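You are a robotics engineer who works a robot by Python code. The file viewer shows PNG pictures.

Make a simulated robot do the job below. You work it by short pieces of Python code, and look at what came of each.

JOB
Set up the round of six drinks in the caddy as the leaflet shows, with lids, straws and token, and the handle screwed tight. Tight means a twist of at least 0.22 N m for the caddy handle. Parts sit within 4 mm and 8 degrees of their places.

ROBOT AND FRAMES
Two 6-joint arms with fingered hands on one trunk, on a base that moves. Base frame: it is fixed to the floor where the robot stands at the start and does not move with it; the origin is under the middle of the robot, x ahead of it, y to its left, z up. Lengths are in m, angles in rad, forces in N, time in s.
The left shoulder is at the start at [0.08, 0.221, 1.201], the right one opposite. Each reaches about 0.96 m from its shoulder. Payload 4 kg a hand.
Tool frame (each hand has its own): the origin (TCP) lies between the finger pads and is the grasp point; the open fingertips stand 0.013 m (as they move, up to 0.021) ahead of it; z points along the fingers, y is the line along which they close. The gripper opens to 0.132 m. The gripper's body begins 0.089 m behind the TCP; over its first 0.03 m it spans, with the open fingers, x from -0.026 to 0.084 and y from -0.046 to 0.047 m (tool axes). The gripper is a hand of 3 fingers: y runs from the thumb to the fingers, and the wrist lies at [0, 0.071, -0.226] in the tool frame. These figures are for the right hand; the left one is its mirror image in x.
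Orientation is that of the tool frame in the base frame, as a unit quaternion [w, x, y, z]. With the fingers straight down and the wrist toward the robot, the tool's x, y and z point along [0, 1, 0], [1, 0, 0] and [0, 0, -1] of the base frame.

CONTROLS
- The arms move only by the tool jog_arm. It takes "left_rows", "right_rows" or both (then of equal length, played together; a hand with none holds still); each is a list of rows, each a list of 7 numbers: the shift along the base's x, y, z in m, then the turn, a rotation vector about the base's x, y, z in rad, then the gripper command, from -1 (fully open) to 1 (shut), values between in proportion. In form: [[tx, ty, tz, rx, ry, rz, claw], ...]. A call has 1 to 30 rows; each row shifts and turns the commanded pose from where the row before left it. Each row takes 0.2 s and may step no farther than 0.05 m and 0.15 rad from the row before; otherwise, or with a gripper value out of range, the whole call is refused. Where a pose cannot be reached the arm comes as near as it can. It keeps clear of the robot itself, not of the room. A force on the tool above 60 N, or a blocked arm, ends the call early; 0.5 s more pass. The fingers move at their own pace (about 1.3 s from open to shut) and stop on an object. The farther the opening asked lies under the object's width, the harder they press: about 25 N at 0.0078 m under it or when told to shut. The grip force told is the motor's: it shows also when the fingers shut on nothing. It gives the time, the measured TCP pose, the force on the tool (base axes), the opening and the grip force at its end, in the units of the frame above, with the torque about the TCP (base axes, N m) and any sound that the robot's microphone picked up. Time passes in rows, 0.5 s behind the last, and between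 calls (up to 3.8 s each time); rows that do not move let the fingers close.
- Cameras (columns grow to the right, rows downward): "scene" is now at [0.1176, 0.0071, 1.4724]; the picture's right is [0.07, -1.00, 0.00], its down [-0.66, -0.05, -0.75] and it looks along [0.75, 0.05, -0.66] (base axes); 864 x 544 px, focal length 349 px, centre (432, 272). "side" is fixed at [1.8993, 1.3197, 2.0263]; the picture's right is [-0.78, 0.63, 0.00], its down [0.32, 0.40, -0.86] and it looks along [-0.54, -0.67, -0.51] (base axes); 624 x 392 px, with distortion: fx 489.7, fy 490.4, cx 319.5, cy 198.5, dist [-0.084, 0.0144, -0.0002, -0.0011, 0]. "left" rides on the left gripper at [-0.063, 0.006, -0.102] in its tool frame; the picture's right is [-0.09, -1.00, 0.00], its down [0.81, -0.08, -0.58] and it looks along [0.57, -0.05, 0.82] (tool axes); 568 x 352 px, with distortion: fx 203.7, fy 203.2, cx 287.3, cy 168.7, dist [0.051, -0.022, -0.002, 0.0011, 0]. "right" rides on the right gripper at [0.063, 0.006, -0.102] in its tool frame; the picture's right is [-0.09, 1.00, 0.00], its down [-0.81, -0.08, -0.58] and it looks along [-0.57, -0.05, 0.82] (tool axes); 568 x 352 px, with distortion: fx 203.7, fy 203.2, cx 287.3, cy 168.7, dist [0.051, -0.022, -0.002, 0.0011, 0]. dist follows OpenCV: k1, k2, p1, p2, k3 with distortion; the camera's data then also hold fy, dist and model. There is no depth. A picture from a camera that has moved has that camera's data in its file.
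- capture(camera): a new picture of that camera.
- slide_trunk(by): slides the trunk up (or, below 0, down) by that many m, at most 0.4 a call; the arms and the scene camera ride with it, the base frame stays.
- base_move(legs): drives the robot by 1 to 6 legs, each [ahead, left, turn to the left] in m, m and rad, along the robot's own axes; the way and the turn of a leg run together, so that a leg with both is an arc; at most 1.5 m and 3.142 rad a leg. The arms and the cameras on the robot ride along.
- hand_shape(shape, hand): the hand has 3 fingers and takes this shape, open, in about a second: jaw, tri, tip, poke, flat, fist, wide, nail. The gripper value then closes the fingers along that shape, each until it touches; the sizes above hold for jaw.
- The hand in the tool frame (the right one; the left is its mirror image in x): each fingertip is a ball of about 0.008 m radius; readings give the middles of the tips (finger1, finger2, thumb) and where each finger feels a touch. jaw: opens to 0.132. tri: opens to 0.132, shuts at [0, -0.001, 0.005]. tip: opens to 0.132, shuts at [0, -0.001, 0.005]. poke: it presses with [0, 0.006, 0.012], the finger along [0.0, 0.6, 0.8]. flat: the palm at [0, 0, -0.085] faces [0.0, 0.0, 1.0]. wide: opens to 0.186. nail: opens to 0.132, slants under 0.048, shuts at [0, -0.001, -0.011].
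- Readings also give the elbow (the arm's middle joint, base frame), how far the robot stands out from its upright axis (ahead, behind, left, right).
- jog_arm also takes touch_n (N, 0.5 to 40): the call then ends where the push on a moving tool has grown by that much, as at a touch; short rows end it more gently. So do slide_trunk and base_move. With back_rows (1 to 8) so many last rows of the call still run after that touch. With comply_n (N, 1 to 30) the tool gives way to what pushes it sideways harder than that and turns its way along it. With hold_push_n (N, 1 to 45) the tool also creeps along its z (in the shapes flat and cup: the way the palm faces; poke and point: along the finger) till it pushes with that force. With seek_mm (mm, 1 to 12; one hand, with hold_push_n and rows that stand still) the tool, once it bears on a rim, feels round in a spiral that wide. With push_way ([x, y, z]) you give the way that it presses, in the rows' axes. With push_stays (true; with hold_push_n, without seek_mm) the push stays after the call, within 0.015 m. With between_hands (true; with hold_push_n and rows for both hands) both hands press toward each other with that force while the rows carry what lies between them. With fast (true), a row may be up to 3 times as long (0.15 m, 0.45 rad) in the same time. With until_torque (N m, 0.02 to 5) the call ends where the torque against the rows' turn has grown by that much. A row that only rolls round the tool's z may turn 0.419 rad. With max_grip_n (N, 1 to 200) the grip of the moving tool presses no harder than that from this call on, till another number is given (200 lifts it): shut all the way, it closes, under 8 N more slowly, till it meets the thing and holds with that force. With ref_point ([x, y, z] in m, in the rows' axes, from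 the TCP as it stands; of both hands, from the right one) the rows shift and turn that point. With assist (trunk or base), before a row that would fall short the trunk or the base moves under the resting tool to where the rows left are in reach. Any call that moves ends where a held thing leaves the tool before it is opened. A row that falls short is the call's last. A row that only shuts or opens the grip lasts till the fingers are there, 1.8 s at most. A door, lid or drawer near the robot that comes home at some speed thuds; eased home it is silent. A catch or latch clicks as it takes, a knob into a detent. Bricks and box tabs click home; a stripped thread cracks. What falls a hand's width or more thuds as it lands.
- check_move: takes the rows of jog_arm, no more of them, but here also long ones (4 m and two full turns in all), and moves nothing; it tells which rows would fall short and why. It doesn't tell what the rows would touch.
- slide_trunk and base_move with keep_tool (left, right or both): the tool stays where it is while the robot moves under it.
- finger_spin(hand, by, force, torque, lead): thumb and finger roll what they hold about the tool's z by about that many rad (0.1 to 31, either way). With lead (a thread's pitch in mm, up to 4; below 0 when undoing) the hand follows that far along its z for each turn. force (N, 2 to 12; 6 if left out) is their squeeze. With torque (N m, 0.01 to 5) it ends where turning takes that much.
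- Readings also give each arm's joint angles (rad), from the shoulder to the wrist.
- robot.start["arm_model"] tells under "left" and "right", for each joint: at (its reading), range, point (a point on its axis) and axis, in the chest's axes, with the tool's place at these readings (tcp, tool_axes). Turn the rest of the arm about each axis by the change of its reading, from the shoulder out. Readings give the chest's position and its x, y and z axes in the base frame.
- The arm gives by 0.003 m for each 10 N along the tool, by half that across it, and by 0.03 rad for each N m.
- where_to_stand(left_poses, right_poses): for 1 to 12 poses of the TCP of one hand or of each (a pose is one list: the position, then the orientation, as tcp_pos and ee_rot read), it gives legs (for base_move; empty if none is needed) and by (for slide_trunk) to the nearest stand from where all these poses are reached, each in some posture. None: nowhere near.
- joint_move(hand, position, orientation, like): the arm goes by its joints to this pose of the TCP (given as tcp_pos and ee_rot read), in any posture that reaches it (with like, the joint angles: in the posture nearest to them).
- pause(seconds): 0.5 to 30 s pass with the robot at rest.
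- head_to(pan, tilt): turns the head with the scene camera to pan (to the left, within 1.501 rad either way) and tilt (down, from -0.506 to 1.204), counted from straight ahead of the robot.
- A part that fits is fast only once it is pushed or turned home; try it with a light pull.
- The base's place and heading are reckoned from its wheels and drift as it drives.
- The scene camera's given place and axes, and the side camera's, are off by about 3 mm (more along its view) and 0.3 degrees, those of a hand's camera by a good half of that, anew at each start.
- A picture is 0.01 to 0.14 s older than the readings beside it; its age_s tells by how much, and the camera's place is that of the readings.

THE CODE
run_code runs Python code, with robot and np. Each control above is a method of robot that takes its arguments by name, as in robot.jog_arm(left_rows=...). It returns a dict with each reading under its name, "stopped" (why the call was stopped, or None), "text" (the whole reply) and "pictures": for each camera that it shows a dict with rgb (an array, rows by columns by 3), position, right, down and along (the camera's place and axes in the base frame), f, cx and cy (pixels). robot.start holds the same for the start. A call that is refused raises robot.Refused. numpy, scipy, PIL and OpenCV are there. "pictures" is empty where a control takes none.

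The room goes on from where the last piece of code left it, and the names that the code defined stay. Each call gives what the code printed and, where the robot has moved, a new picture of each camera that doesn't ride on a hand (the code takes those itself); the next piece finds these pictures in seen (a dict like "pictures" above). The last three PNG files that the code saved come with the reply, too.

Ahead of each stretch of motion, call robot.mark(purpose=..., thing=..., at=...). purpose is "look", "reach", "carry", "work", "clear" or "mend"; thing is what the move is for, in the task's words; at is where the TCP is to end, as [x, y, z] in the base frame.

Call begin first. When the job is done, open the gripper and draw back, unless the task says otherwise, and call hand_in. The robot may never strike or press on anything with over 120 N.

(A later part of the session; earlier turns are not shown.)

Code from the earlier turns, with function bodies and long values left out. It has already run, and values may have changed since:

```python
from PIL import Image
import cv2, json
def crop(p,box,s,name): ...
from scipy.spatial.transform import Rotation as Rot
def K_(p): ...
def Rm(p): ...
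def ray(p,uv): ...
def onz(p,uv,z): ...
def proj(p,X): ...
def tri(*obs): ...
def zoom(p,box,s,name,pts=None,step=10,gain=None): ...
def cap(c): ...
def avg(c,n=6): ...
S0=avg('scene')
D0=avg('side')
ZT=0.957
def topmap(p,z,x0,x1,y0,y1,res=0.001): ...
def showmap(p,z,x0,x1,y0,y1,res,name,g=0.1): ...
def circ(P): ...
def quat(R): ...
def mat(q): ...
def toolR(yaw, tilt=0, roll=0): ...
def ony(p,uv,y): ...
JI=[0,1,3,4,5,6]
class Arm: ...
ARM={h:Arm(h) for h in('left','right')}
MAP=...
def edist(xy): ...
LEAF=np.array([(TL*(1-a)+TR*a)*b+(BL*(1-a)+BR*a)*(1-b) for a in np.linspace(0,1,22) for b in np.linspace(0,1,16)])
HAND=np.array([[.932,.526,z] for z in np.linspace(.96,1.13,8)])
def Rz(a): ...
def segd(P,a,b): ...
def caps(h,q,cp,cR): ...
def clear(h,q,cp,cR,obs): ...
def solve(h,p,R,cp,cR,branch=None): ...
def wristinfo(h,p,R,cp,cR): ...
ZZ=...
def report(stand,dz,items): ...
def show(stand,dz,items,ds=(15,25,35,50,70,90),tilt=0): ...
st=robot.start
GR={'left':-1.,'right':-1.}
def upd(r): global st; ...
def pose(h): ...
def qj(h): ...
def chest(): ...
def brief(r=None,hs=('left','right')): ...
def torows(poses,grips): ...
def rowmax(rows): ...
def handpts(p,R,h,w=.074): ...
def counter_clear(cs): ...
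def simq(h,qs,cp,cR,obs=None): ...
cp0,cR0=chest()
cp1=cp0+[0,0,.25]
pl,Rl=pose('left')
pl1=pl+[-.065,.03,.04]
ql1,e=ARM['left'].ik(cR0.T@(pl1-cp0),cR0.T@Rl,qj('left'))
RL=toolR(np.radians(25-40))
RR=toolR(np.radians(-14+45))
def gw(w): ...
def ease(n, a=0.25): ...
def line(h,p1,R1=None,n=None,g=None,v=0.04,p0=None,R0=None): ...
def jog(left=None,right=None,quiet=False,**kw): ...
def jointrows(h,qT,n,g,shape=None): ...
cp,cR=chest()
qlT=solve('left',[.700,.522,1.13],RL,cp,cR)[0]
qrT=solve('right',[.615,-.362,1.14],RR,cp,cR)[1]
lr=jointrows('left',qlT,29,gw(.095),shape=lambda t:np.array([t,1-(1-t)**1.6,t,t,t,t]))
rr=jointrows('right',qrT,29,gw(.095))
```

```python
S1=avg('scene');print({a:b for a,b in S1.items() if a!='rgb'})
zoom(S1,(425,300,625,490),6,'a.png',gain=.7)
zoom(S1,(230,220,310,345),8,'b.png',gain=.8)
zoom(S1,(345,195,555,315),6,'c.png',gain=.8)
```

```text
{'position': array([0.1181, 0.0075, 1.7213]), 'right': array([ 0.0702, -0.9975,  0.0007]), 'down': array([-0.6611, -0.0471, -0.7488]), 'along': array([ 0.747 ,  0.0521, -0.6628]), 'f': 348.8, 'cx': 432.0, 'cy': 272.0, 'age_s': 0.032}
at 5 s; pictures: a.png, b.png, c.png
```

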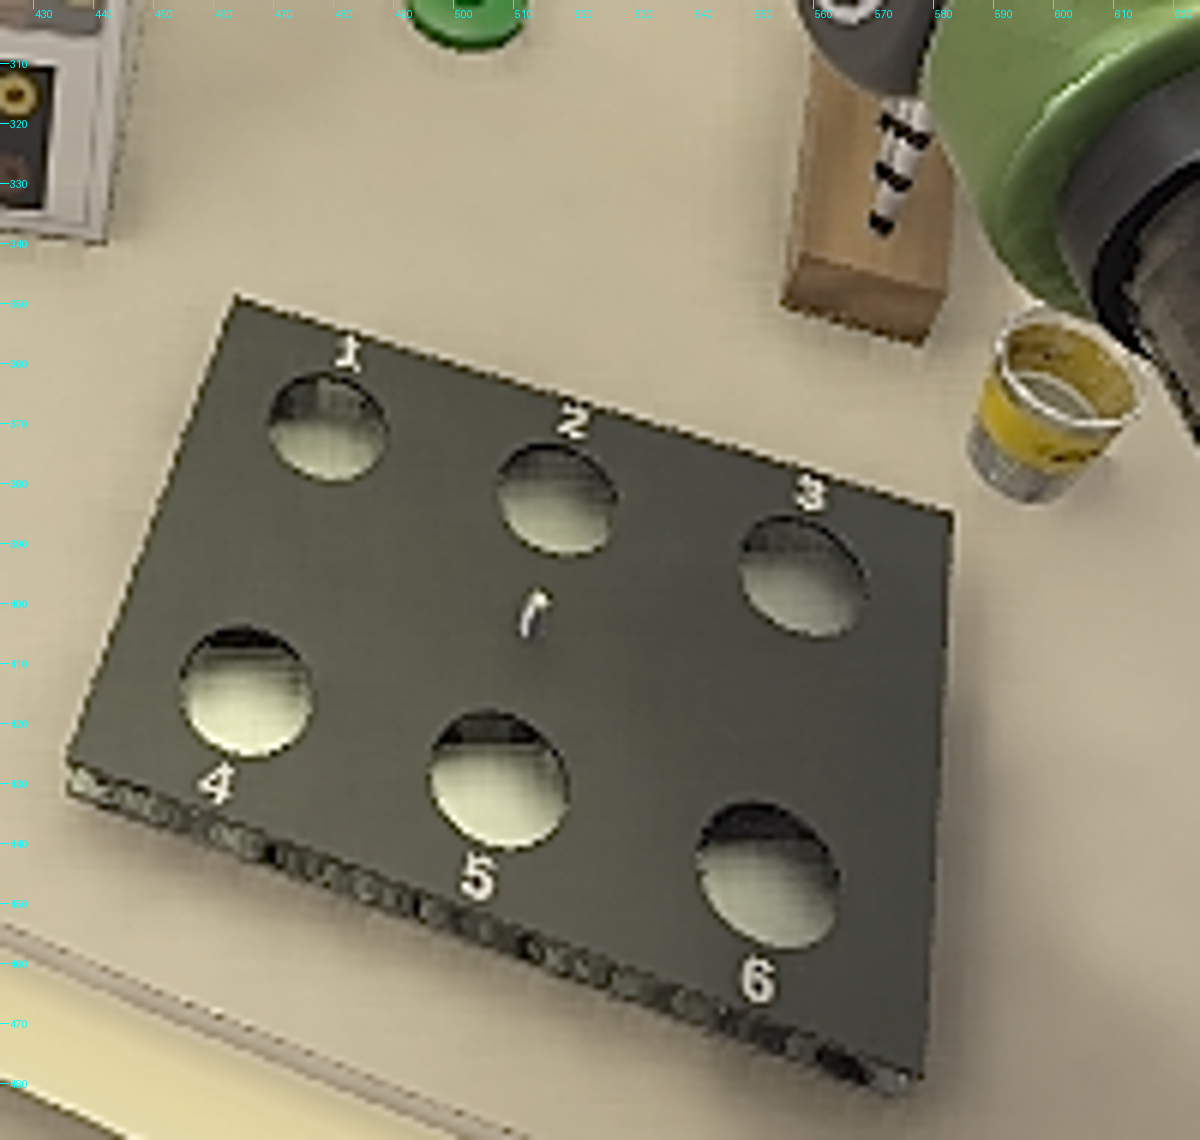

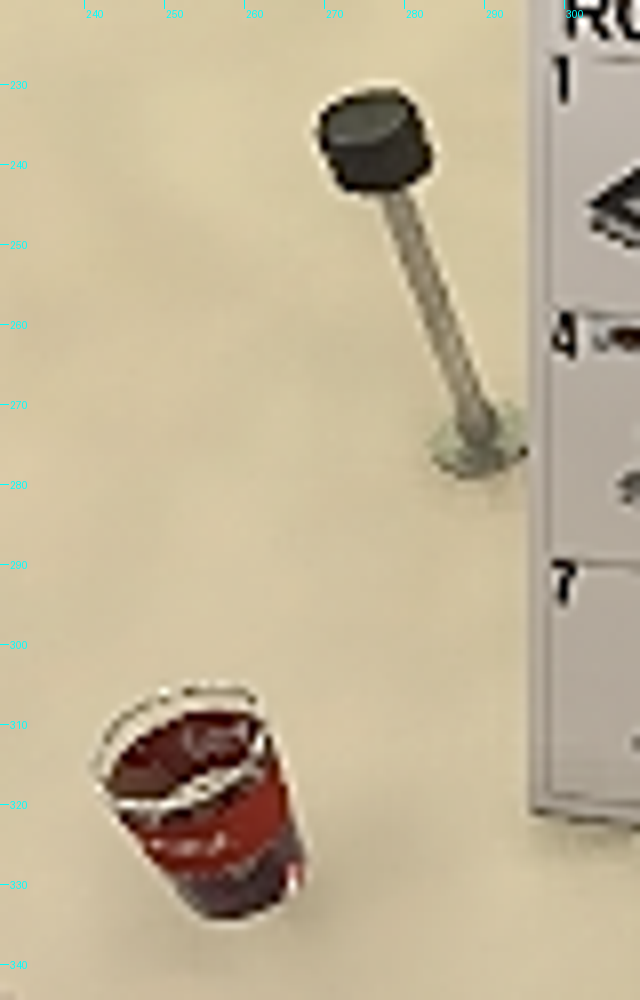

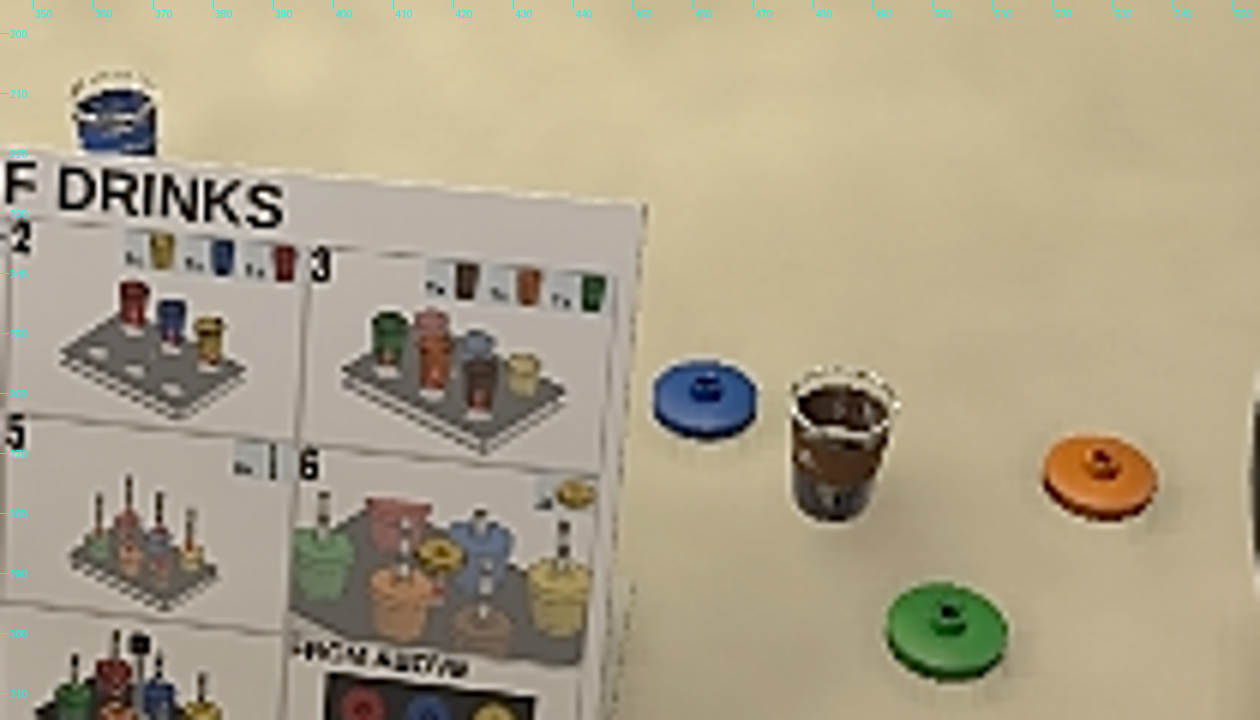

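```python
from scipy.ndimage import map_coordinates,gaussian_filter
from scipy.optimize import least_squares
def cpts(c,r,th,N=None):
    th=np.asarray(th);P=np.c_[r*np.cos(th),r*np.sin(th),np.zeros(len(th))]
    if N is not None:P=P@N.T
    return P+c
def edges(p,c,r,th,w=2.5,sig=.6,pol=0,N=None,chan=None,thr=3):
    im=p['rgb'].astype(float) if chan is None else chan(p['rgb'].astype(float))[...,None]
    im=gaussian_filter(im,(sig,sig,0))
    uv=proj(p,cpts(c,r,th,N));t=proj(p,cpts(c,r,np.asarray(th)+.01,N))-uv;n=np.c_[t[:,1],-t[:,0]];n/=np.linalg.norm(n,axis=1)[:,None]
    n*=np.sign(((uv-proj(p,c))*n).sum(1))[:,None]
    s=np.arange(-w-.5,w+.51,.1);out=[]
    for a,b in zip(uv,n):
        q=a+s[:,None]*b
        if q.min()<1 or q[:,0].max()>im.shape[1]-2 or q[:,1].max()>im.shape[0]-2: continue
        pr=np.stack([map_coordinates(im[...,k],[q[:,1],q[:,0]],order=1) for k in range(im.shape[2])],1)
        g=pr[10:]-pr[:-10];g=np.linalg.norm(g,axis=1) if pol==0 else pol*g.mean(1)
        i=g.argmax()
        if g[i]>thr and 0<i<len(g)-1:
            lo=i;hi=i
            while lo>0 and g[lo-1]>.7*g[i]:lo-=1
            while hi<len(g)-1 and g[hi+1]>.7*g[i]:hi+=1
            ww=g[lo:hi+1]-.7*g[i];out.append(a+b*(s[5+lo:5+hi+1]@ww/ww.sum()))
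    return np.array(out)
def rays(p,uv):
    d=np.array(p.get('dist',np.zeros(5)),float)
    x=cv2.undistortPointsIter(np.array(uv,float)[:,None,:],K_(p),d,None,None,(3,100,1e-9))[:,0]
    return np.c_[x,np.ones(len(x))]@Rm(p).T
def onzs(p,uv,z):
    v=rays(p,uv);o=np.array(p['position']);return o+v*((z-o[2])/v[:,2])[:,None]
def fitc(p,c,r,th=None,fixr=False,fixz=True,it=3,w=2.5,**kw):
    th=np.linspace(0,2*np.pi,72,endpoint=False) if th is None else th
    c=np.array(c,float)
    for k in range(it):
        e=edges(p,c,r,th,w=w if k==0 else min(w,1.8),**kw)
        def f(x):
            P=onzs(p,e,c[2] if fixz else x[3]);return (np.linalg.norm(P[:,:2]-x[:2],axis=1)-(r if fixr else x[2]))*1000
        s=least_squares(f,[c[0],c[1],r,c[2]],loss='cauchy',f_scale=.4,x_scale=.001)
        c[:2]=s.x[:2]
        if not fixr:r=s.x[2]
        if not fixz:c[2]=s.x[3]
    return c,r,float(np.median(np.abs(s.fun))),e
for z in (.98,.986,.992):
  for k in('h1','h2','h4','h5','h6'):
    a=fitc(S0,[*MAP[k],z],.023,w=4);b=fitc(S1,[*MAP[k],z],.023,w=4);print(z,k,a[0][:2],round(a[1],4),b[0][:2],round(b[1],4),(a[0]-b[0])[:2])
print(tri((S0,(542.0,203.8)),(S1,(527.9,271.0))),tri((S0,(513.5,227.6)),(S1,(502.6,296.5))),tri((S0,(245.5,152.3)),(S1,(275,234.2))))
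print(onz(S1,(602,360.8),1.03),onz(S1,(252.2,312.8),1.03),onz(S0,(213.3,236.5),1.03),tri((S1,(252.2,312.8)),(S0,(213.3,236.5))),tri((S1,(602,360.8)),(D0,(306.3,152.3))))
```

```text
0.98 h1 [ 0.6009 -0.0739] 0.0225 [ 0.6019 -0.0738] 0.0242 [-0.001  -0.0001]
0.98 h2 [ 0.5747 -0.1632] 0.0227 [ 0.5755 -0.1631] 0.024 [-0.0008 -0.0001]
0.98 h4 [ 0.4895 -0.0413] 0.0241 [ 0.4886 -0.0407] 0.0241 [ 0.001  -0.0007]
0.98 h5 [ 0.4631 -0.1309] 0.0241 [ 0.4624 -0.1298] 0.024 [ 0.0007 -0.0011]
0.98 h6 [ 0.4366 -0.2208] 0.0241 [ 0.4359 -0.2193] 0.0239 [ 0.0006 -0.0015]
0.986 h1 [ 0.595 -0.073] 0.0223 [ 0.598  -0.0731] 0.024 [-0.003   0.0002]
0.986 h2 [ 0.5712 -0.1622] 0.024 [ 0.5718 -0.1617] 0.0238 [-0.0006 -0.0005]
0.986 h4 [ 0.485  -0.0408] 0.0238 [ 0.4856 -0.0403] 0.0239 [-0.0006 -0.0005]
0.986 h5 [ 0.4589 -0.1293] 0.0238 [ 0.4596 -0.1287] 0.0238 [-0.0008 -0.0006]
0.986 h6 [ 0.4327 -0.218 ] 0.0238 [ 0.4334 -0.2174] 0.0237 [-0.0007 -0.0006]
0.992 h1 [ 0.5909 -0.0726] 0.0235 [ 0.5941 -0.0725] 0.0238 [-0.0032 -0.0001]
0.992 h2 [ 0.5656 -0.1601] 0.0238 [ 0.5681 -0.1603] 0.0236 [-0.0025  0.0002]
0.992 h4 [ 0.4804 -0.0402] 0.0235 [ 0.4826 -0.0399] 0.0237 [-0.0021 -0.0003]
0.992 h5 [ 0.4547 -0.1276] 0.0235 [ 0.4569 -0.1276] 0.0236 [-0.0022  0.    ]
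0.992 h6 [ 0.4288 -0.2152] 0.0235 [ 0.4308 -0.2156] 0.0235 [-0.002   0.0003]
(array([ 0.9951, -0.2431,  0.9678]), [0.0027, 0.0027]) (array([ 0.8726, -0.1515,  0.9667]), [0.0026, 0.0026]) (array([0.9337, 0.5318, 1.1183]), [0.0003, 0.0003])
[ 0.6148 -0.354   1.03  ] [0.7014 0.5239 1.03  ] [0.6981 0.5214 1.03  ] (array([0.7069, 0.5289, 1.0234]), [0.0002, 0.0002]) (array([ 0.621 , -0.3595,  1.0243]), [0.0025, 0.0025])
at 5 s; pictures: none, as the robot has not moved
```

```python
jog(left=lr,right=rr)
L1=avg('left');R1=avg('right')
zoom(L1,(0,0,568,352),2.2,'a.png',step=50);zoom(R1,(0,0,568,352),2.2,'b.png',step=50)
```

```text
t 11.8 stopped: None | base [-0.0019, -0.0013, -0.002] chest z 1.4512
  left [0.7011, 0.5203, 1.1304] yaw -15.0 z [-0.    -0.003 -1.   ] F [-0.1, 0.5, 0.6] T [-0.03, -0.02, 0.02] w 0.094 g 0.1 q [ 0.525  0.873  1.168  0.475 -1.513  2.457]
  right [0.6141, -0.3621, 1.1389] yaw 31.2 z [ 0.006 -0.001 -1.   ] F [1.0, 0.1, 1.1] T [-0.02, -0.02, 0.01] w 0.0949 g 0.0 q [ 0.367  0.56   1.794 -2.588  1.827 -0.62 ]
  + left joints allow a turn about the tool's z of [1.222, -0.524]
  + right joints allow a turn about the tool's z of [0.349, -0.349]
at 12 s; pictures: scene, side, a.png, b.png
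```

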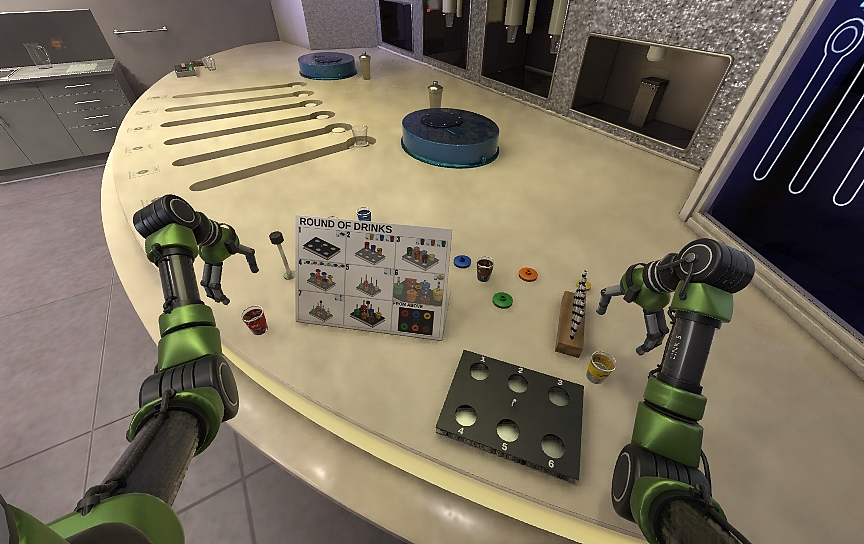

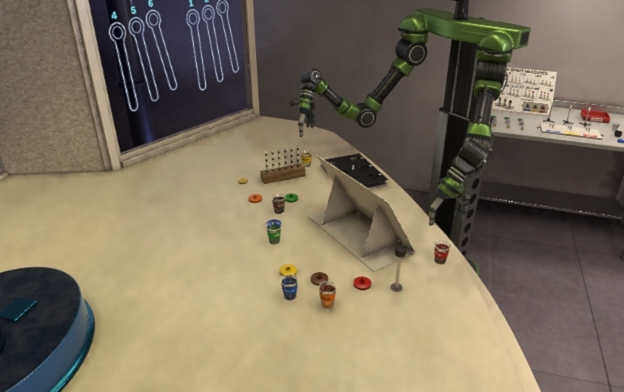

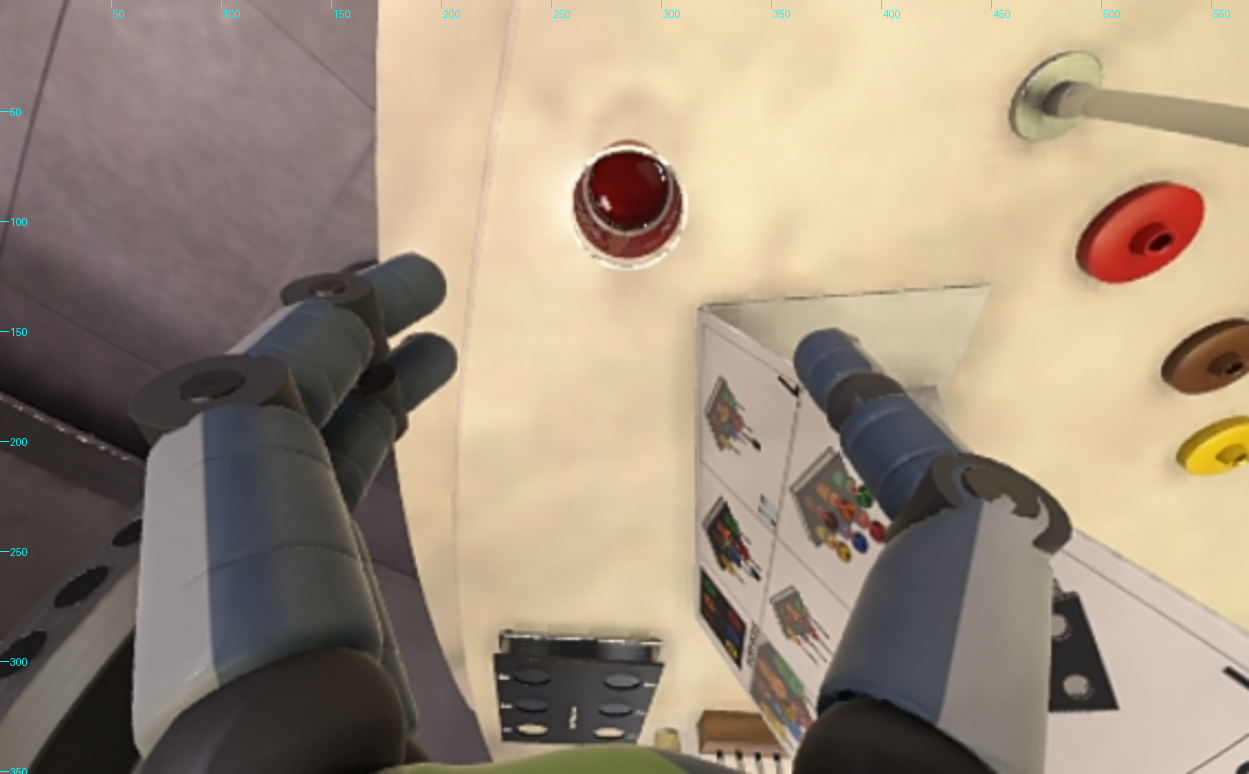

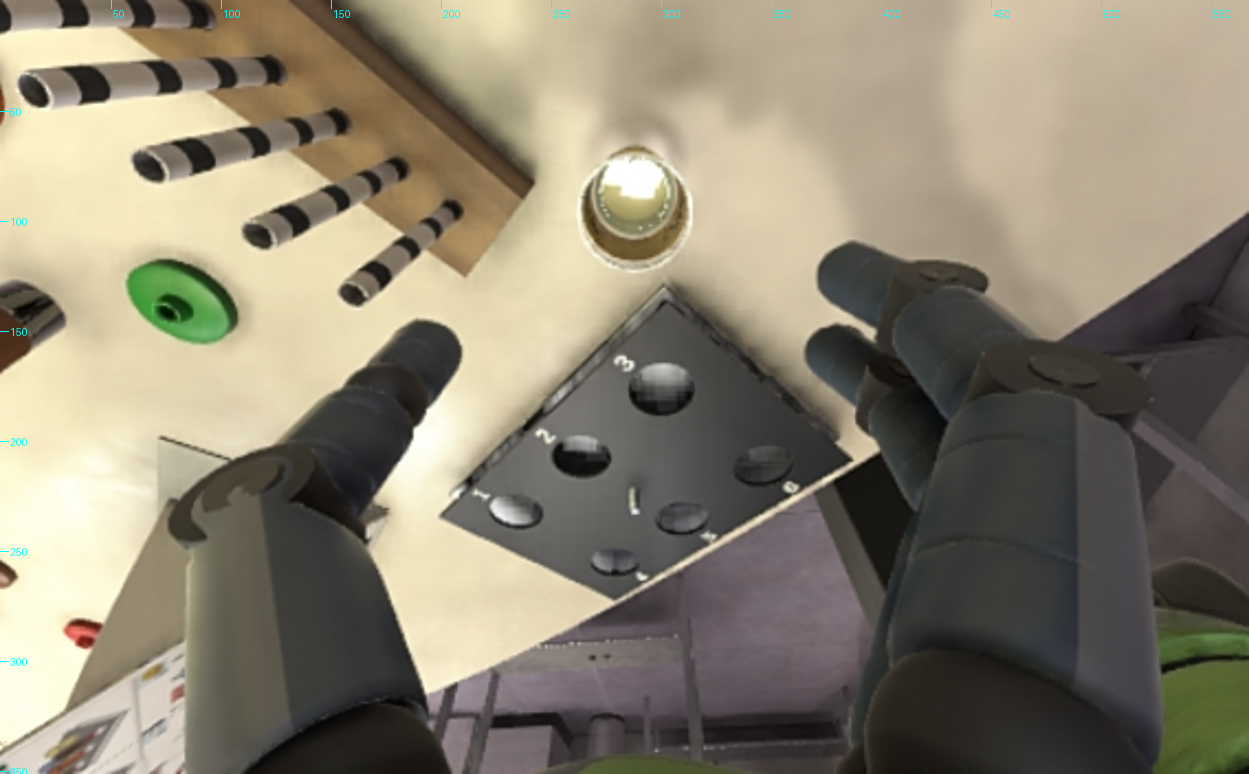

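```python
S2=avg('scene');D2=avg('side')
def side_by(ims,name):
    W=sum(i.width for i in ims);H=max(i.height for i in ims);o=Image.new('RGB',(W,H));x=0
    for i in ims:o.paste(i,(x,0));x+=i.width
    o.save(name)
th=np.linspace(0,2*np.pi,36,endpoint=False)
side_by([zoom(L1,(250,55,320,130),9,None,proj(L1,cpts([.705,.527,1.026],.027,th))),zoom(R1,(253,55,323,130),9,None,proj(R1,cpts([.619,-.358,1.026],.027,th)))],'a.png')
zoom(R1,(0,0,250,165),5,'b.png')
zoom(S2,(545,255,630,390),8,'c.png',proj(S2,cpts([.619,-.358,1.026],.027,th)))
```

```text
at 12 s; pictures: a.png, b.png, c.png
```

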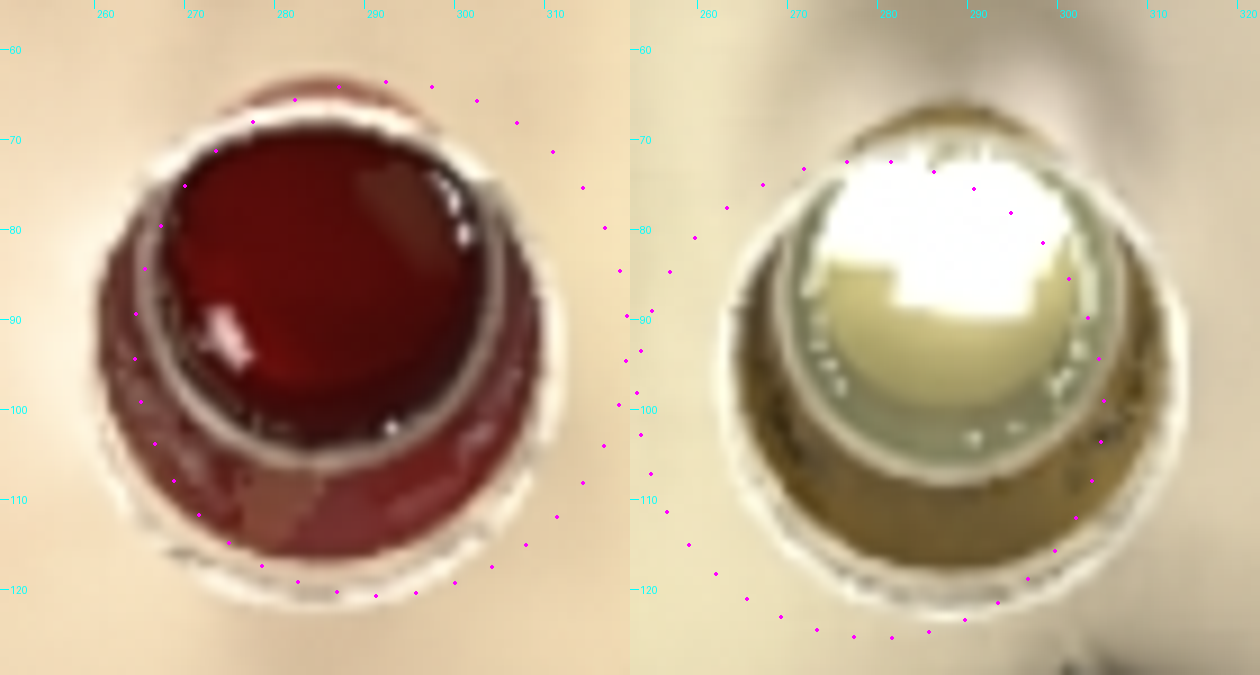

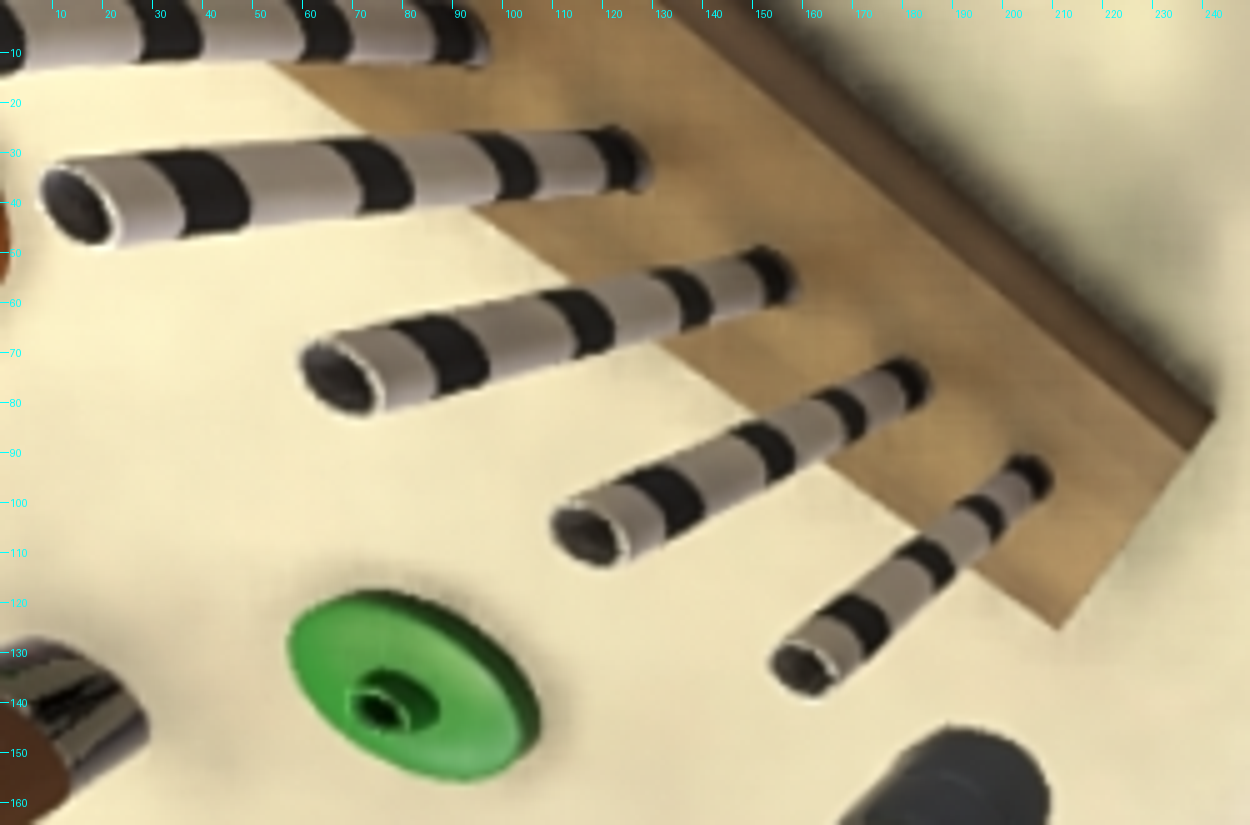

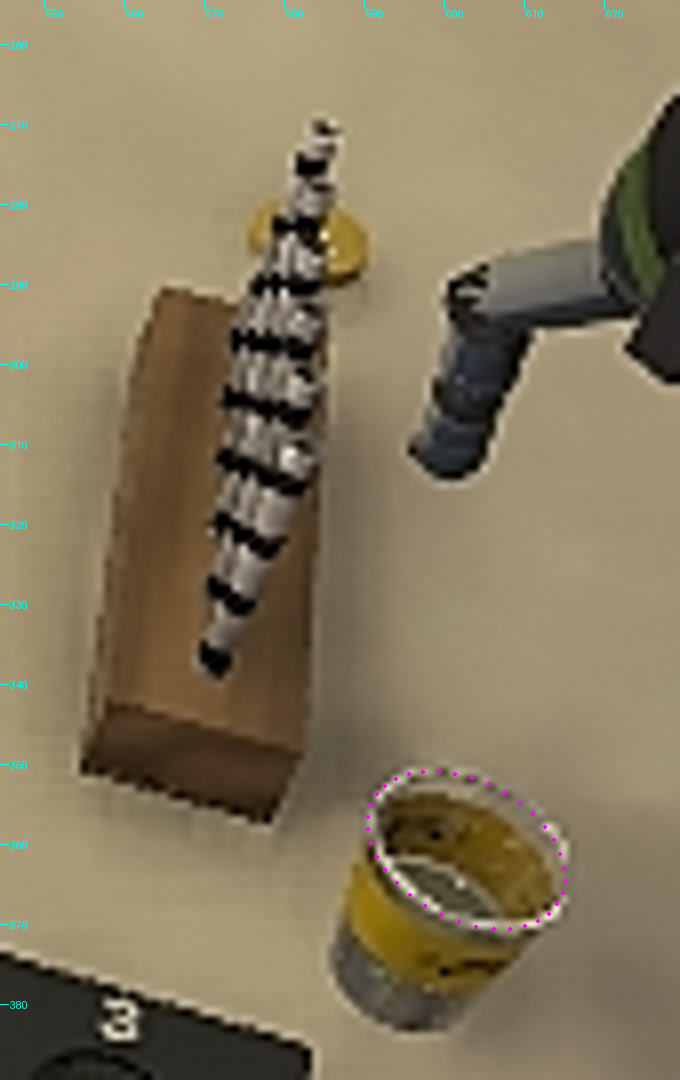

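```python
zoom(R1,(190,120,395,280),6,'a.png',gain=.8)
side_by([zoom(L1,(430,10,568,220),5,None),zoom(L1,(215,275,330,352),6,None,gain=.7)],'b.png')
for p,c in((L1,[.699,.523,1.03]),(R1,[.612,-.362,1.03])):
    for z in (1.025,1.032):
        c[2]=z;print(fitc(p,c,.0275,pol=-1,w=3)[:3])
```

```text
(array([0.6997, 0.524 , 1.025 ]), np.float64(0.02522766030868834), 0.42366214056518275)
(array([0.6983, 0.5238, 1.032 ]), np.float64(0.025936075133494642), 0.2964150050808259)
(array([ 0.6116, -0.3639,  1.025 ]), np.float64(0.027844046374993752), 0.17820047697495248)
(array([ 0.6125, -0.3657,  1.032 ]), np.float64(0.02694754369138463), 0.17177175873367945)
at 12 s; pictures: a.png, b.png
```

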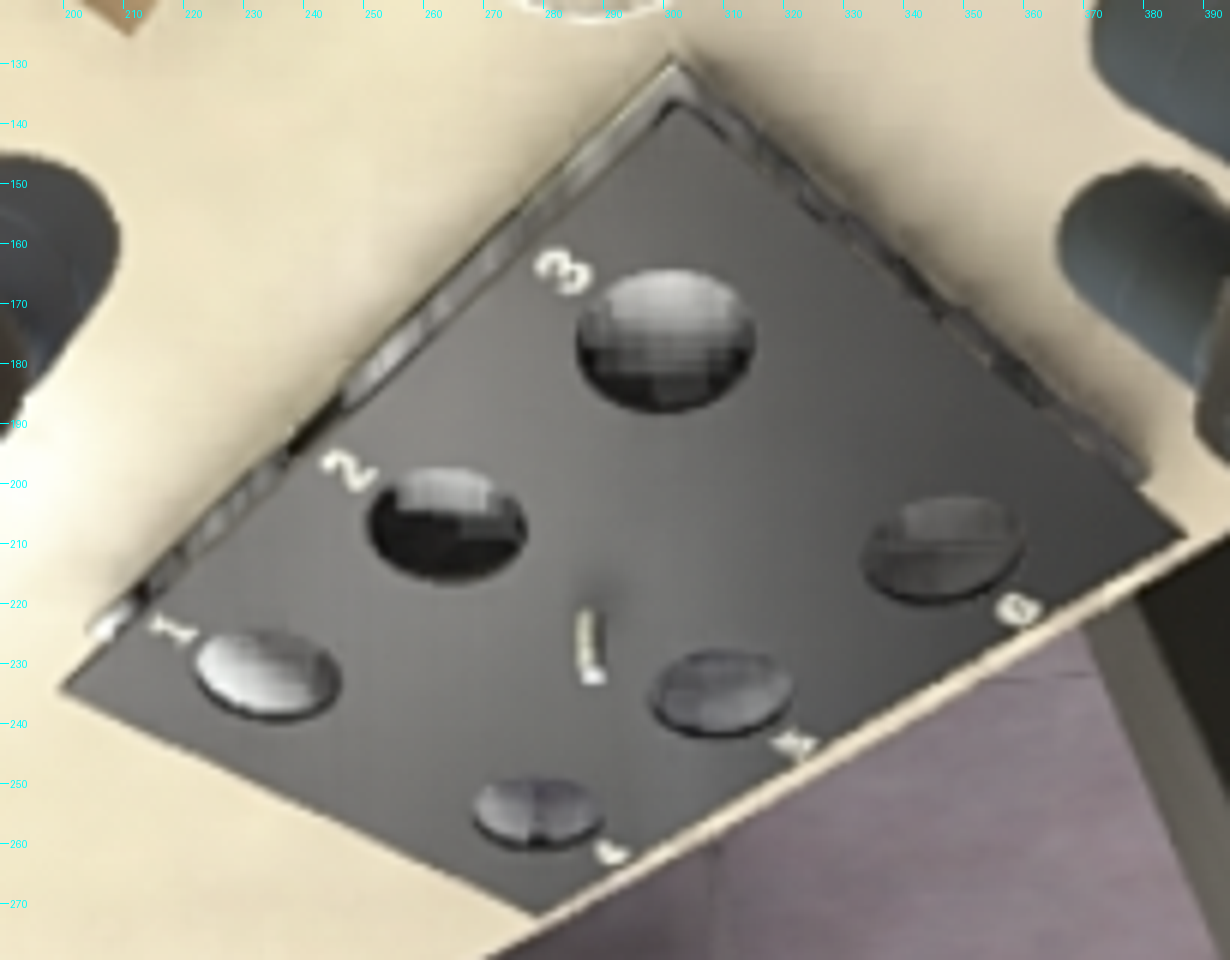

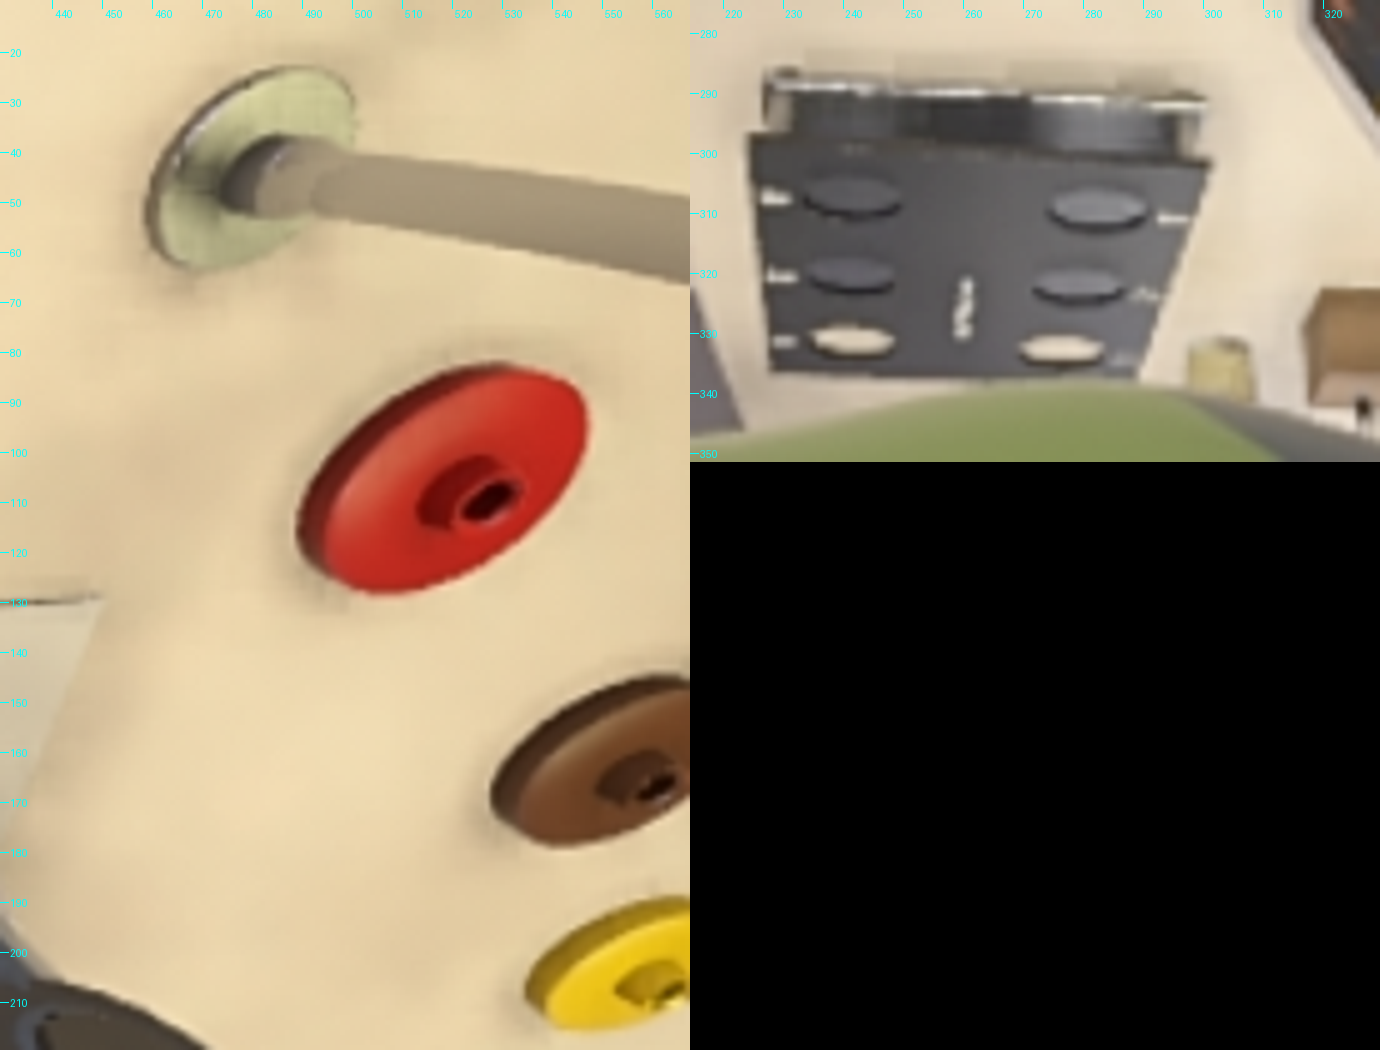

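```python
PIC={}
OBS=[]
def reg(name,p,cam,ep=0): PIC[name]=dict(p=p,cam=cam,ep=ep)
for n,p,c in(('S0',S0,'scene'),('S2',S2,'scene'),('D0',D0,'side'),('L1',L1,'left'),('R1',R1,'right')):reg(n,p,c)
def ob(pic,d,s=.4):
    for k,uv in d.items():OBS.append((pic,k,np.array(uv,float),s))
def obc(pic,k,c,r,s=.25,**kw):
    p=PIC[pic]['p'];c,r,m,e=fitc(p,c,r,**kw);ob(pic,{k:proj(p,c)[0]},s);return c,r,m
H0={'h1':[.598,-.073],'h2':[.572,-.162],'h3':[.5456,-.2505],'h4':[.4856,-.0403],'h5':[.4596,-.1287],'h6':[.4334,-.2174]}
for k in H0: print(k,obc('S2',k,[*H0[k],.986],.024))
for k in('h4','h5','h6'): obc('S0',k,[*H0[k],.986],.024)
for k,uv in dict(h1=(234,232),h2=(264,207),h3=(300.3,176.3),h4=(279,255),h5=(309.5,235),h6=(346.5,211)).items(): print(k,obc('R1',k,onz(R1,uv,.986),.024,s=.35))
ob('R1',dict(c1=(199,234.3),c4=(279.2,272.2),c6=(387.8,208.8),glid=(75.3,141.2),s1=(160.3,133),s2=(117,106.6),s3=(67.5,74.7),s4=(15.2,40),yellow=proj(R1,[.6125,-.3657,1.032])[0],rk1=(211,125.5),rk2=(237.5,90),studtop=(288.3,231.5)))
ob('S2',dict(c1=(463.7,348.4),c3=(583.4,384.9),c4=(435.2,426),c6=(578.2,479),glid=(502.6,296.3),olid=(527.9,270.8),s1=(581.3,311.3),s6=(584.6,270.3),yellow=(602.9,360.7),red=(252.2,312.8),rk1=(557.8,342),rk2=(582.4,348.2),studtop=(514.5,398.8),knob=(275,234.2),hfoot=(289.5,274.3),lBL=(295.8,321)),.5)
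ob('S0',dict(c1=(468.2,276.2),c4=(436.3,357.8),c6=(624.8,417.9),glid=(513.5,227.4),olid=(542,203.6),red=(213.3,236.5),studtop=(534.6,325.3),knob=(245.5,152.3),lBL=(268.3,252.3)),.5)
ob('L1',dict(c4=(224,296.5),c1=(301.5,301.3),c6=(227.8,336.3),h4=(241.5,307.3),h1=(282.3,309.3),h5=(241.3,320),h2=(279.3,322),h6=(241.3,331),h3=(276.3,332.5),red=(285.3,94),rlid=(527.5,109),brlid=(561.3,166.3),hfoot=(481,43.3),lBL=(317.5,139)),.5)
ob('D0',dict(glid=(290.5,194.6),olid=(254.4,195.3),studtop=(352.6,164.3),c6=(358.5,152.8),c4=(387.6,178.7),knob=(400,246.5),rlid=(361.8,279.7),brlid=(318.8,275.7),hfoot=(396,286.8),lBL=(414.3,252),s1=(297.4,145),s2=(291,146.5),s3=(284.7,147.7),s4=(278.3,148.8),s6=(265.5,151),yellow=(306.3,152.3)),.6)
CAL={c:np.zeros(6) for c in('scene','side','left','right')}
def adj(p,d,ep=None):
    q=dict(p);R=Rm(p);R2=R@Rot.from_rotvec(d[3:]).as_matrix();pos=np.array(p['position'])+R@d[:3]
    if ep is not None: Q=Rz(ep[2]);R2=Q@R2;pos=Q@pos+[ep[0],ep[1],0]
    q['position']=pos;q['right'],q['down'],q['along']=R2.T;return q
PTS={};EP={0:np.zeros(3)}
def BA(verbose=True):
    names=sorted({k for _,k,_,_ in OBS if sum(o[1]==k for o in OBS)>1});pics=list(PIC);cams=list(CAL);eps=[e for e in sorted({v['ep'] for v in PIC.values()}) if e!=0]
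    for e in eps: EP.setdefault(e,EP[max(EP)].copy())
    for k in names:
        if k not in PTS: PTS[k]=tri(*[(adj(PIC[o[0]]['p'],CAL[PIC[o[0]]['cam']],None if PIC[o[0]]['cam']=='side' else EP[PIC[o[0]]['ep']]),o[2]) for o in OBS if o[1]==k])[0]
    nc,npi,ne=len(cams)*6,len(pics)*6,len(eps)*3
    x0=np.r_[np.concatenate([CAL[c] for c in cams]),np.zeros(npi),np.concatenate([EP[e] for e in eps]) if eps else [],np.concatenate([PTS[k] for k in names])]
    sc={'scene':[.002,.002,.004]+[.004]*3,'side':[.002,.002,.004]+[.004]*3,'left':[.0012,.0012,.002]+[.0025]*3,'right':[.0012,.0012,.002]+[.0025]*3}
    sp={'scene':[.0005]*3+[.0005]*3,'side':[1e-5]*6,'left':[.0006]*3+[.002]*3,'right':[.0006]*3+[.002]*3}
    by={n:[o for o in OBS if o[0]==n and o[1] in names] for n in pics}
    def f(x,det=False):
        X=dict(zip(names,x[nc+npi+ne:].reshape(-1,3)));out=[];D=[]
        E=dict(zip(eps,x[nc+npi:nc+npi+ne].reshape(-1,3)));E[0]=None
        for i,n in enumerate(pics):
            c=PIC[n]['cam'];j=cams.index(c);dp=x[nc+6*i:nc+6*i+6];out.append(dp/sp[c])
            if not by[n]:continue
            q=adj(PIC[n]['p'],x[6*j:6*j+6]+dp,None if c=='side' else E[PIC[n]['ep']])
            r=proj(q,[X[o[1]] for o in by[n]])-np.array([o[2] for o in by[n]]);D+=[(n,o[1],rr) for o,rr in zip(by[n],r)]
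            out.append((r/np.array([o[3] for o in by[n]])[:,None]).ravel())
        for j,c in enumerate(cams):out.append(x[6*j:6*j+6]/sc[c])
        for e in eps: out.append(E[e]/.1)
        return D if det else np.concatenate(out)
    s=least_squares(f,x0,x_scale=.001,loss='soft_l1',f_scale=2.,max_nfev=25);x=s.x
    for j,c in enumerate(cams):CAL[c]=x[6*j:6*j+6]
    for e,v in zip(eps,x[nc+npi:nc+npi+ne].reshape(-1,3)):EP[e]=v
    for i,n in enumerate(pics):PIC[n]['d']=x[nc+6*i:nc+6*i+6]
    PTS.update(zip(names,x[nc+npi+ne:].reshape(-1,3)))
    sd=np.sqrt(np.diag(np.linalg.inv(s.jac.T@s.jac)))
    if verbose:
        for j,c in enumerate(cams):print(c,(CAL[c]*1000).round(1),'+-',(sd[6*j:6*j+6]*1000).round(1))
        print({k:v.round(4).tolist() for k,v in EP.items()})
        print({k:PTS[k].round(4).tolist() for k in names})
        print('bad',[(n,k,r.round(1).tolist()) for n,k,r in f(x,True) if np.abs(r).max()>1.0])
BA()
```

```text
h1 (array([ 0.5979, -0.0731,  0.986 ]), np.float64(0.023885421580619858), 0.39926720941295224)
h2 (array([ 0.5717, -0.1617,  0.986 ]), np.float64(0.023843799726016388), 0.32698479945571235)
h3 (array([ 0.5457, -0.2503,  0.986 ]), np.float64(0.02397254747290026), 0.283092718595241)
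h4 (array([ 0.4856, -0.0404,  0.986 ]), np.float64(0.023925146054680477), 0.30538051671623323)
h5 (array([ 0.4595, -0.129 ,  0.986 ]), np.float64(0.023917921215241774), 0.28776790744703196)
h6 (array([ 0.4336, -0.2175,  0.986 ]), np.float64(0.023825396179777074), 0.23498519895159137)
h1 (array([ 0.5882, -0.0766,  0.986 ]), np.float64(0.02334996117691084), 0.5644058430229089)
h2 (array([ 0.5624, -0.165 ,  0.986 ]), np.float64(0.023709264057306594), 0.19817287652346832)
h3 (array([ 0.5362, -0.253 ,  0.986 ]), np.float64(0.023769223768373336), 0.10598083703848397)
h4 (array([ 0.4757, -0.0447,  0.986 ]), np.float64(0.023071353764516578), 0.9671955342532081)
h5 (array([ 0.4523, -0.1318,  0.986 ]), np.float64(0.02370083195553421), 0.6057842241466854)
h6 (array([ 0.4256, -0.2198,  0.986 ]), np.float64(0.023697286898686443), 0.21182831948657332)
scene [ 0.4  2.8 -3.8 -5.5  2.3  1.9] +- [1.6 1.9 1.9 2.1 1.9 1.9]
side [ 0.5 -0.1  0.2 -1.3  3.8 -2.7] +- [1.9 1.9 3.5 1.2 1.1 3. ]
left [ 1.3  0.1 -0.5 -1.4  1.5 -3. ] +- [1.2 1.1 1.6 2.1 2.2 2.4]
right [ 0.   0.4  0.2 -0.1 -0.5 -0.7] +- [1.1 1.1 1.5 2.2 2.1 2.1]
{0: [0.0, 0.0, 0.0]}
{'brlid': [1.0973, 0.334, 0.9696], 'c1': [0.649, -0.0362, 0.9841], 'c4': [0.4476, 0.0216, 0.9834], 'c6': [0.3644, -0.2558, 0.984], 'glid': [0.8582, -0.1537, 0.9687], 'h1': [0.5879, -0.0751, 0.9855], 'h2': [0.562, -0.1636, 0.9852], 'h3': [0.5357, -0.2519, 0.9851], 'h4': [0.4761, -0.0428, 0.9858], 'h5': [0.4506, -0.131, 0.9851], 'h6': [0.4243, -0.2195, 0.9853], 'hfoot': [0.9251, 0.5262, 0.9563], 'knob': [0.9231, 0.5242, 1.1169], 'lBL': [0.7333, 0.4362, 0.9555], 'olid': [0.9798, -0.2447, 0.9689], 'red': [0.7002, 0.5261, 1.0203], 'rk1': [0.6826, -0.2791, 0.9906], 'rk2': [0.6652, -0.3372, 0.9916], 'rlid': [1.0002, 0.441, 0.9698], 's1': [0.698, -0.3135, 1.0947],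 's2': [0.7266, -0.3228, 1.0966], 's3': [0.7561, -0.3315, 1.0961], 's4': [0.7852, -0.3402, 1.0962], 's6': [0.8434, -0.3564, 1.0978], 'studtop': [0.5074, -0.1468, 1.0068], 'yellow': [0.6111, -0.3621, 1.0206]}
bad [('S0', 'c1', [1.3, 0.3]), ('S0', 'glid', [1.1, -0.1]), ('S0', 'studtop', [1.9, 0.3]), ('S2', 'c1', [-1.0, 0.5])]
at 12 s; pictures: none, as the robot has not moved
```

```python
def unob(pic,keys): OBS[:]=[o for o in OBS if not(o[0]==pic and o[1] in keys)]
def zp(box,s,*xy): return [(box[0]+x/s-.5,box[1]+y/s-.5) for x,y in xy]
ks=['c1','studtop','glid','olid','c4','c6'];unob('S0',ks)
ob('S0',dict(zip(ks,zp((425,170),5,(231,536),(563,780),(458,289),(599,170),(60,941),(1014,1241)))),.5)
ks=['knob','red','lBL'];unob('S0',ks)
ob('S0',dict(zip(ks,zp((185,135),7,(424,122),(201,714),(588,826)))),.5)
BA()
def cal(p,cam): return adj(p,CAL[cam])
R1c=cal(R1,'right');L1c=cal(L1,'left');S2c=cal(S2,'scene')
print(fitc(R1c,[.611,-.362,1.021],.028,pol=-1)[:3],fitc(L1c,[.700,.526,1.021],.028,pol=-1,w=1.5)[:3])
ims=[]
for p,c,box,s in((S2c,PTS['yellow'],(578,342,624,390),10),(S2c,PTS['red'],(234,298,278,342),10),(cal(S0,'scene'),PTS['red'],(194,224,240,272),10)):
    ims.append(zoom(p,box,s,None,proj(p,np.r_[cpts(c,.028,th),cpts([c[0],c[1],.954],.020,th)])))
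side_by(ims,'a.png')
```

```text
scene [ 0.2  2.7 -3.  -5.8  2.4  2.1] +- [1.6 1.8 1.9 2.1 1.9 1.9]
side [ 0.6 -0.2  0.2 -1.   3.7 -1.8] +- [1.9 1.9 3.4 1.2 1.1 2.9]
left [ 1.1  0.3 -0.3 -1.6  1.7 -2.7] +- [1.2 1.1 1.6 2.1 2.2 2.3]
right [-0.1  0.4  0.3 -0.1  0.3  0.3] +- [1.1 1.1 1.5 2.2 2.1 2.1]
{0: [0.0, 0.0, 0.0]}
{'brlid': [1.0971, 0.3336, 0.9698], 'c1': [0.6487, -0.0381, 0.9843], 'c4': [0.4476, 0.0216, 0.9836], 'c6': [0.3644, -0.2566, 0.9849], 'glid': [0.8563, -0.1561, 0.9701], 'h1': [0.5878, -0.0752, 0.9855], 'h2': [0.5618, -0.1636, 0.9852], 'h3': [0.5355, -0.2519, 0.9852], 'h4': [0.4761, -0.0425, 0.9858], 'h5': [0.4506, -0.1306, 0.9851], 'h6': [0.4243, -0.219, 0.9853], 'hfoot': [0.925, 0.5257, 0.9562], 'knob': [0.9227, 0.5241, 1.1173], 'lBL': [0.7332, 0.4357, 0.9552], 'olid': [0.9786, -0.2475, 0.9694], 'red': [0.7001, 0.5258, 1.0203], 'rk1': [0.6823, -0.2792, 0.9903], 'rk2': [0.6649, -0.3373, 0.9913], 'rlid': [1.0001, 0.4406, 0.9699], 's1': [0.6979, -0.3136, 1.0945], 's2': [0.726, -0.3235, 1.0972], 's3': [0.7553, -0.3321, 1.0967], 's4': [0.7843, -0.3408, 1.0966], 's6': [0.8428, -0.3563, 1.0981], 'studtop': [0.5071, -0.1477, 1.0073], 'yellow': [0.6108, -0.3622, 1.0206]}
bad [('D0', 's1', [-0.0, 1.1])]
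(array([ 0.6109, -0.3624,  1.021 ]), np.float64(0.028360532315553137), 0.17997594466833203) (array([0.6987, 0.5241, 1.021 ]), np.float64(0.028253052327721642), 0.11758062313861964)
at 12 s; pictures: a.png
```

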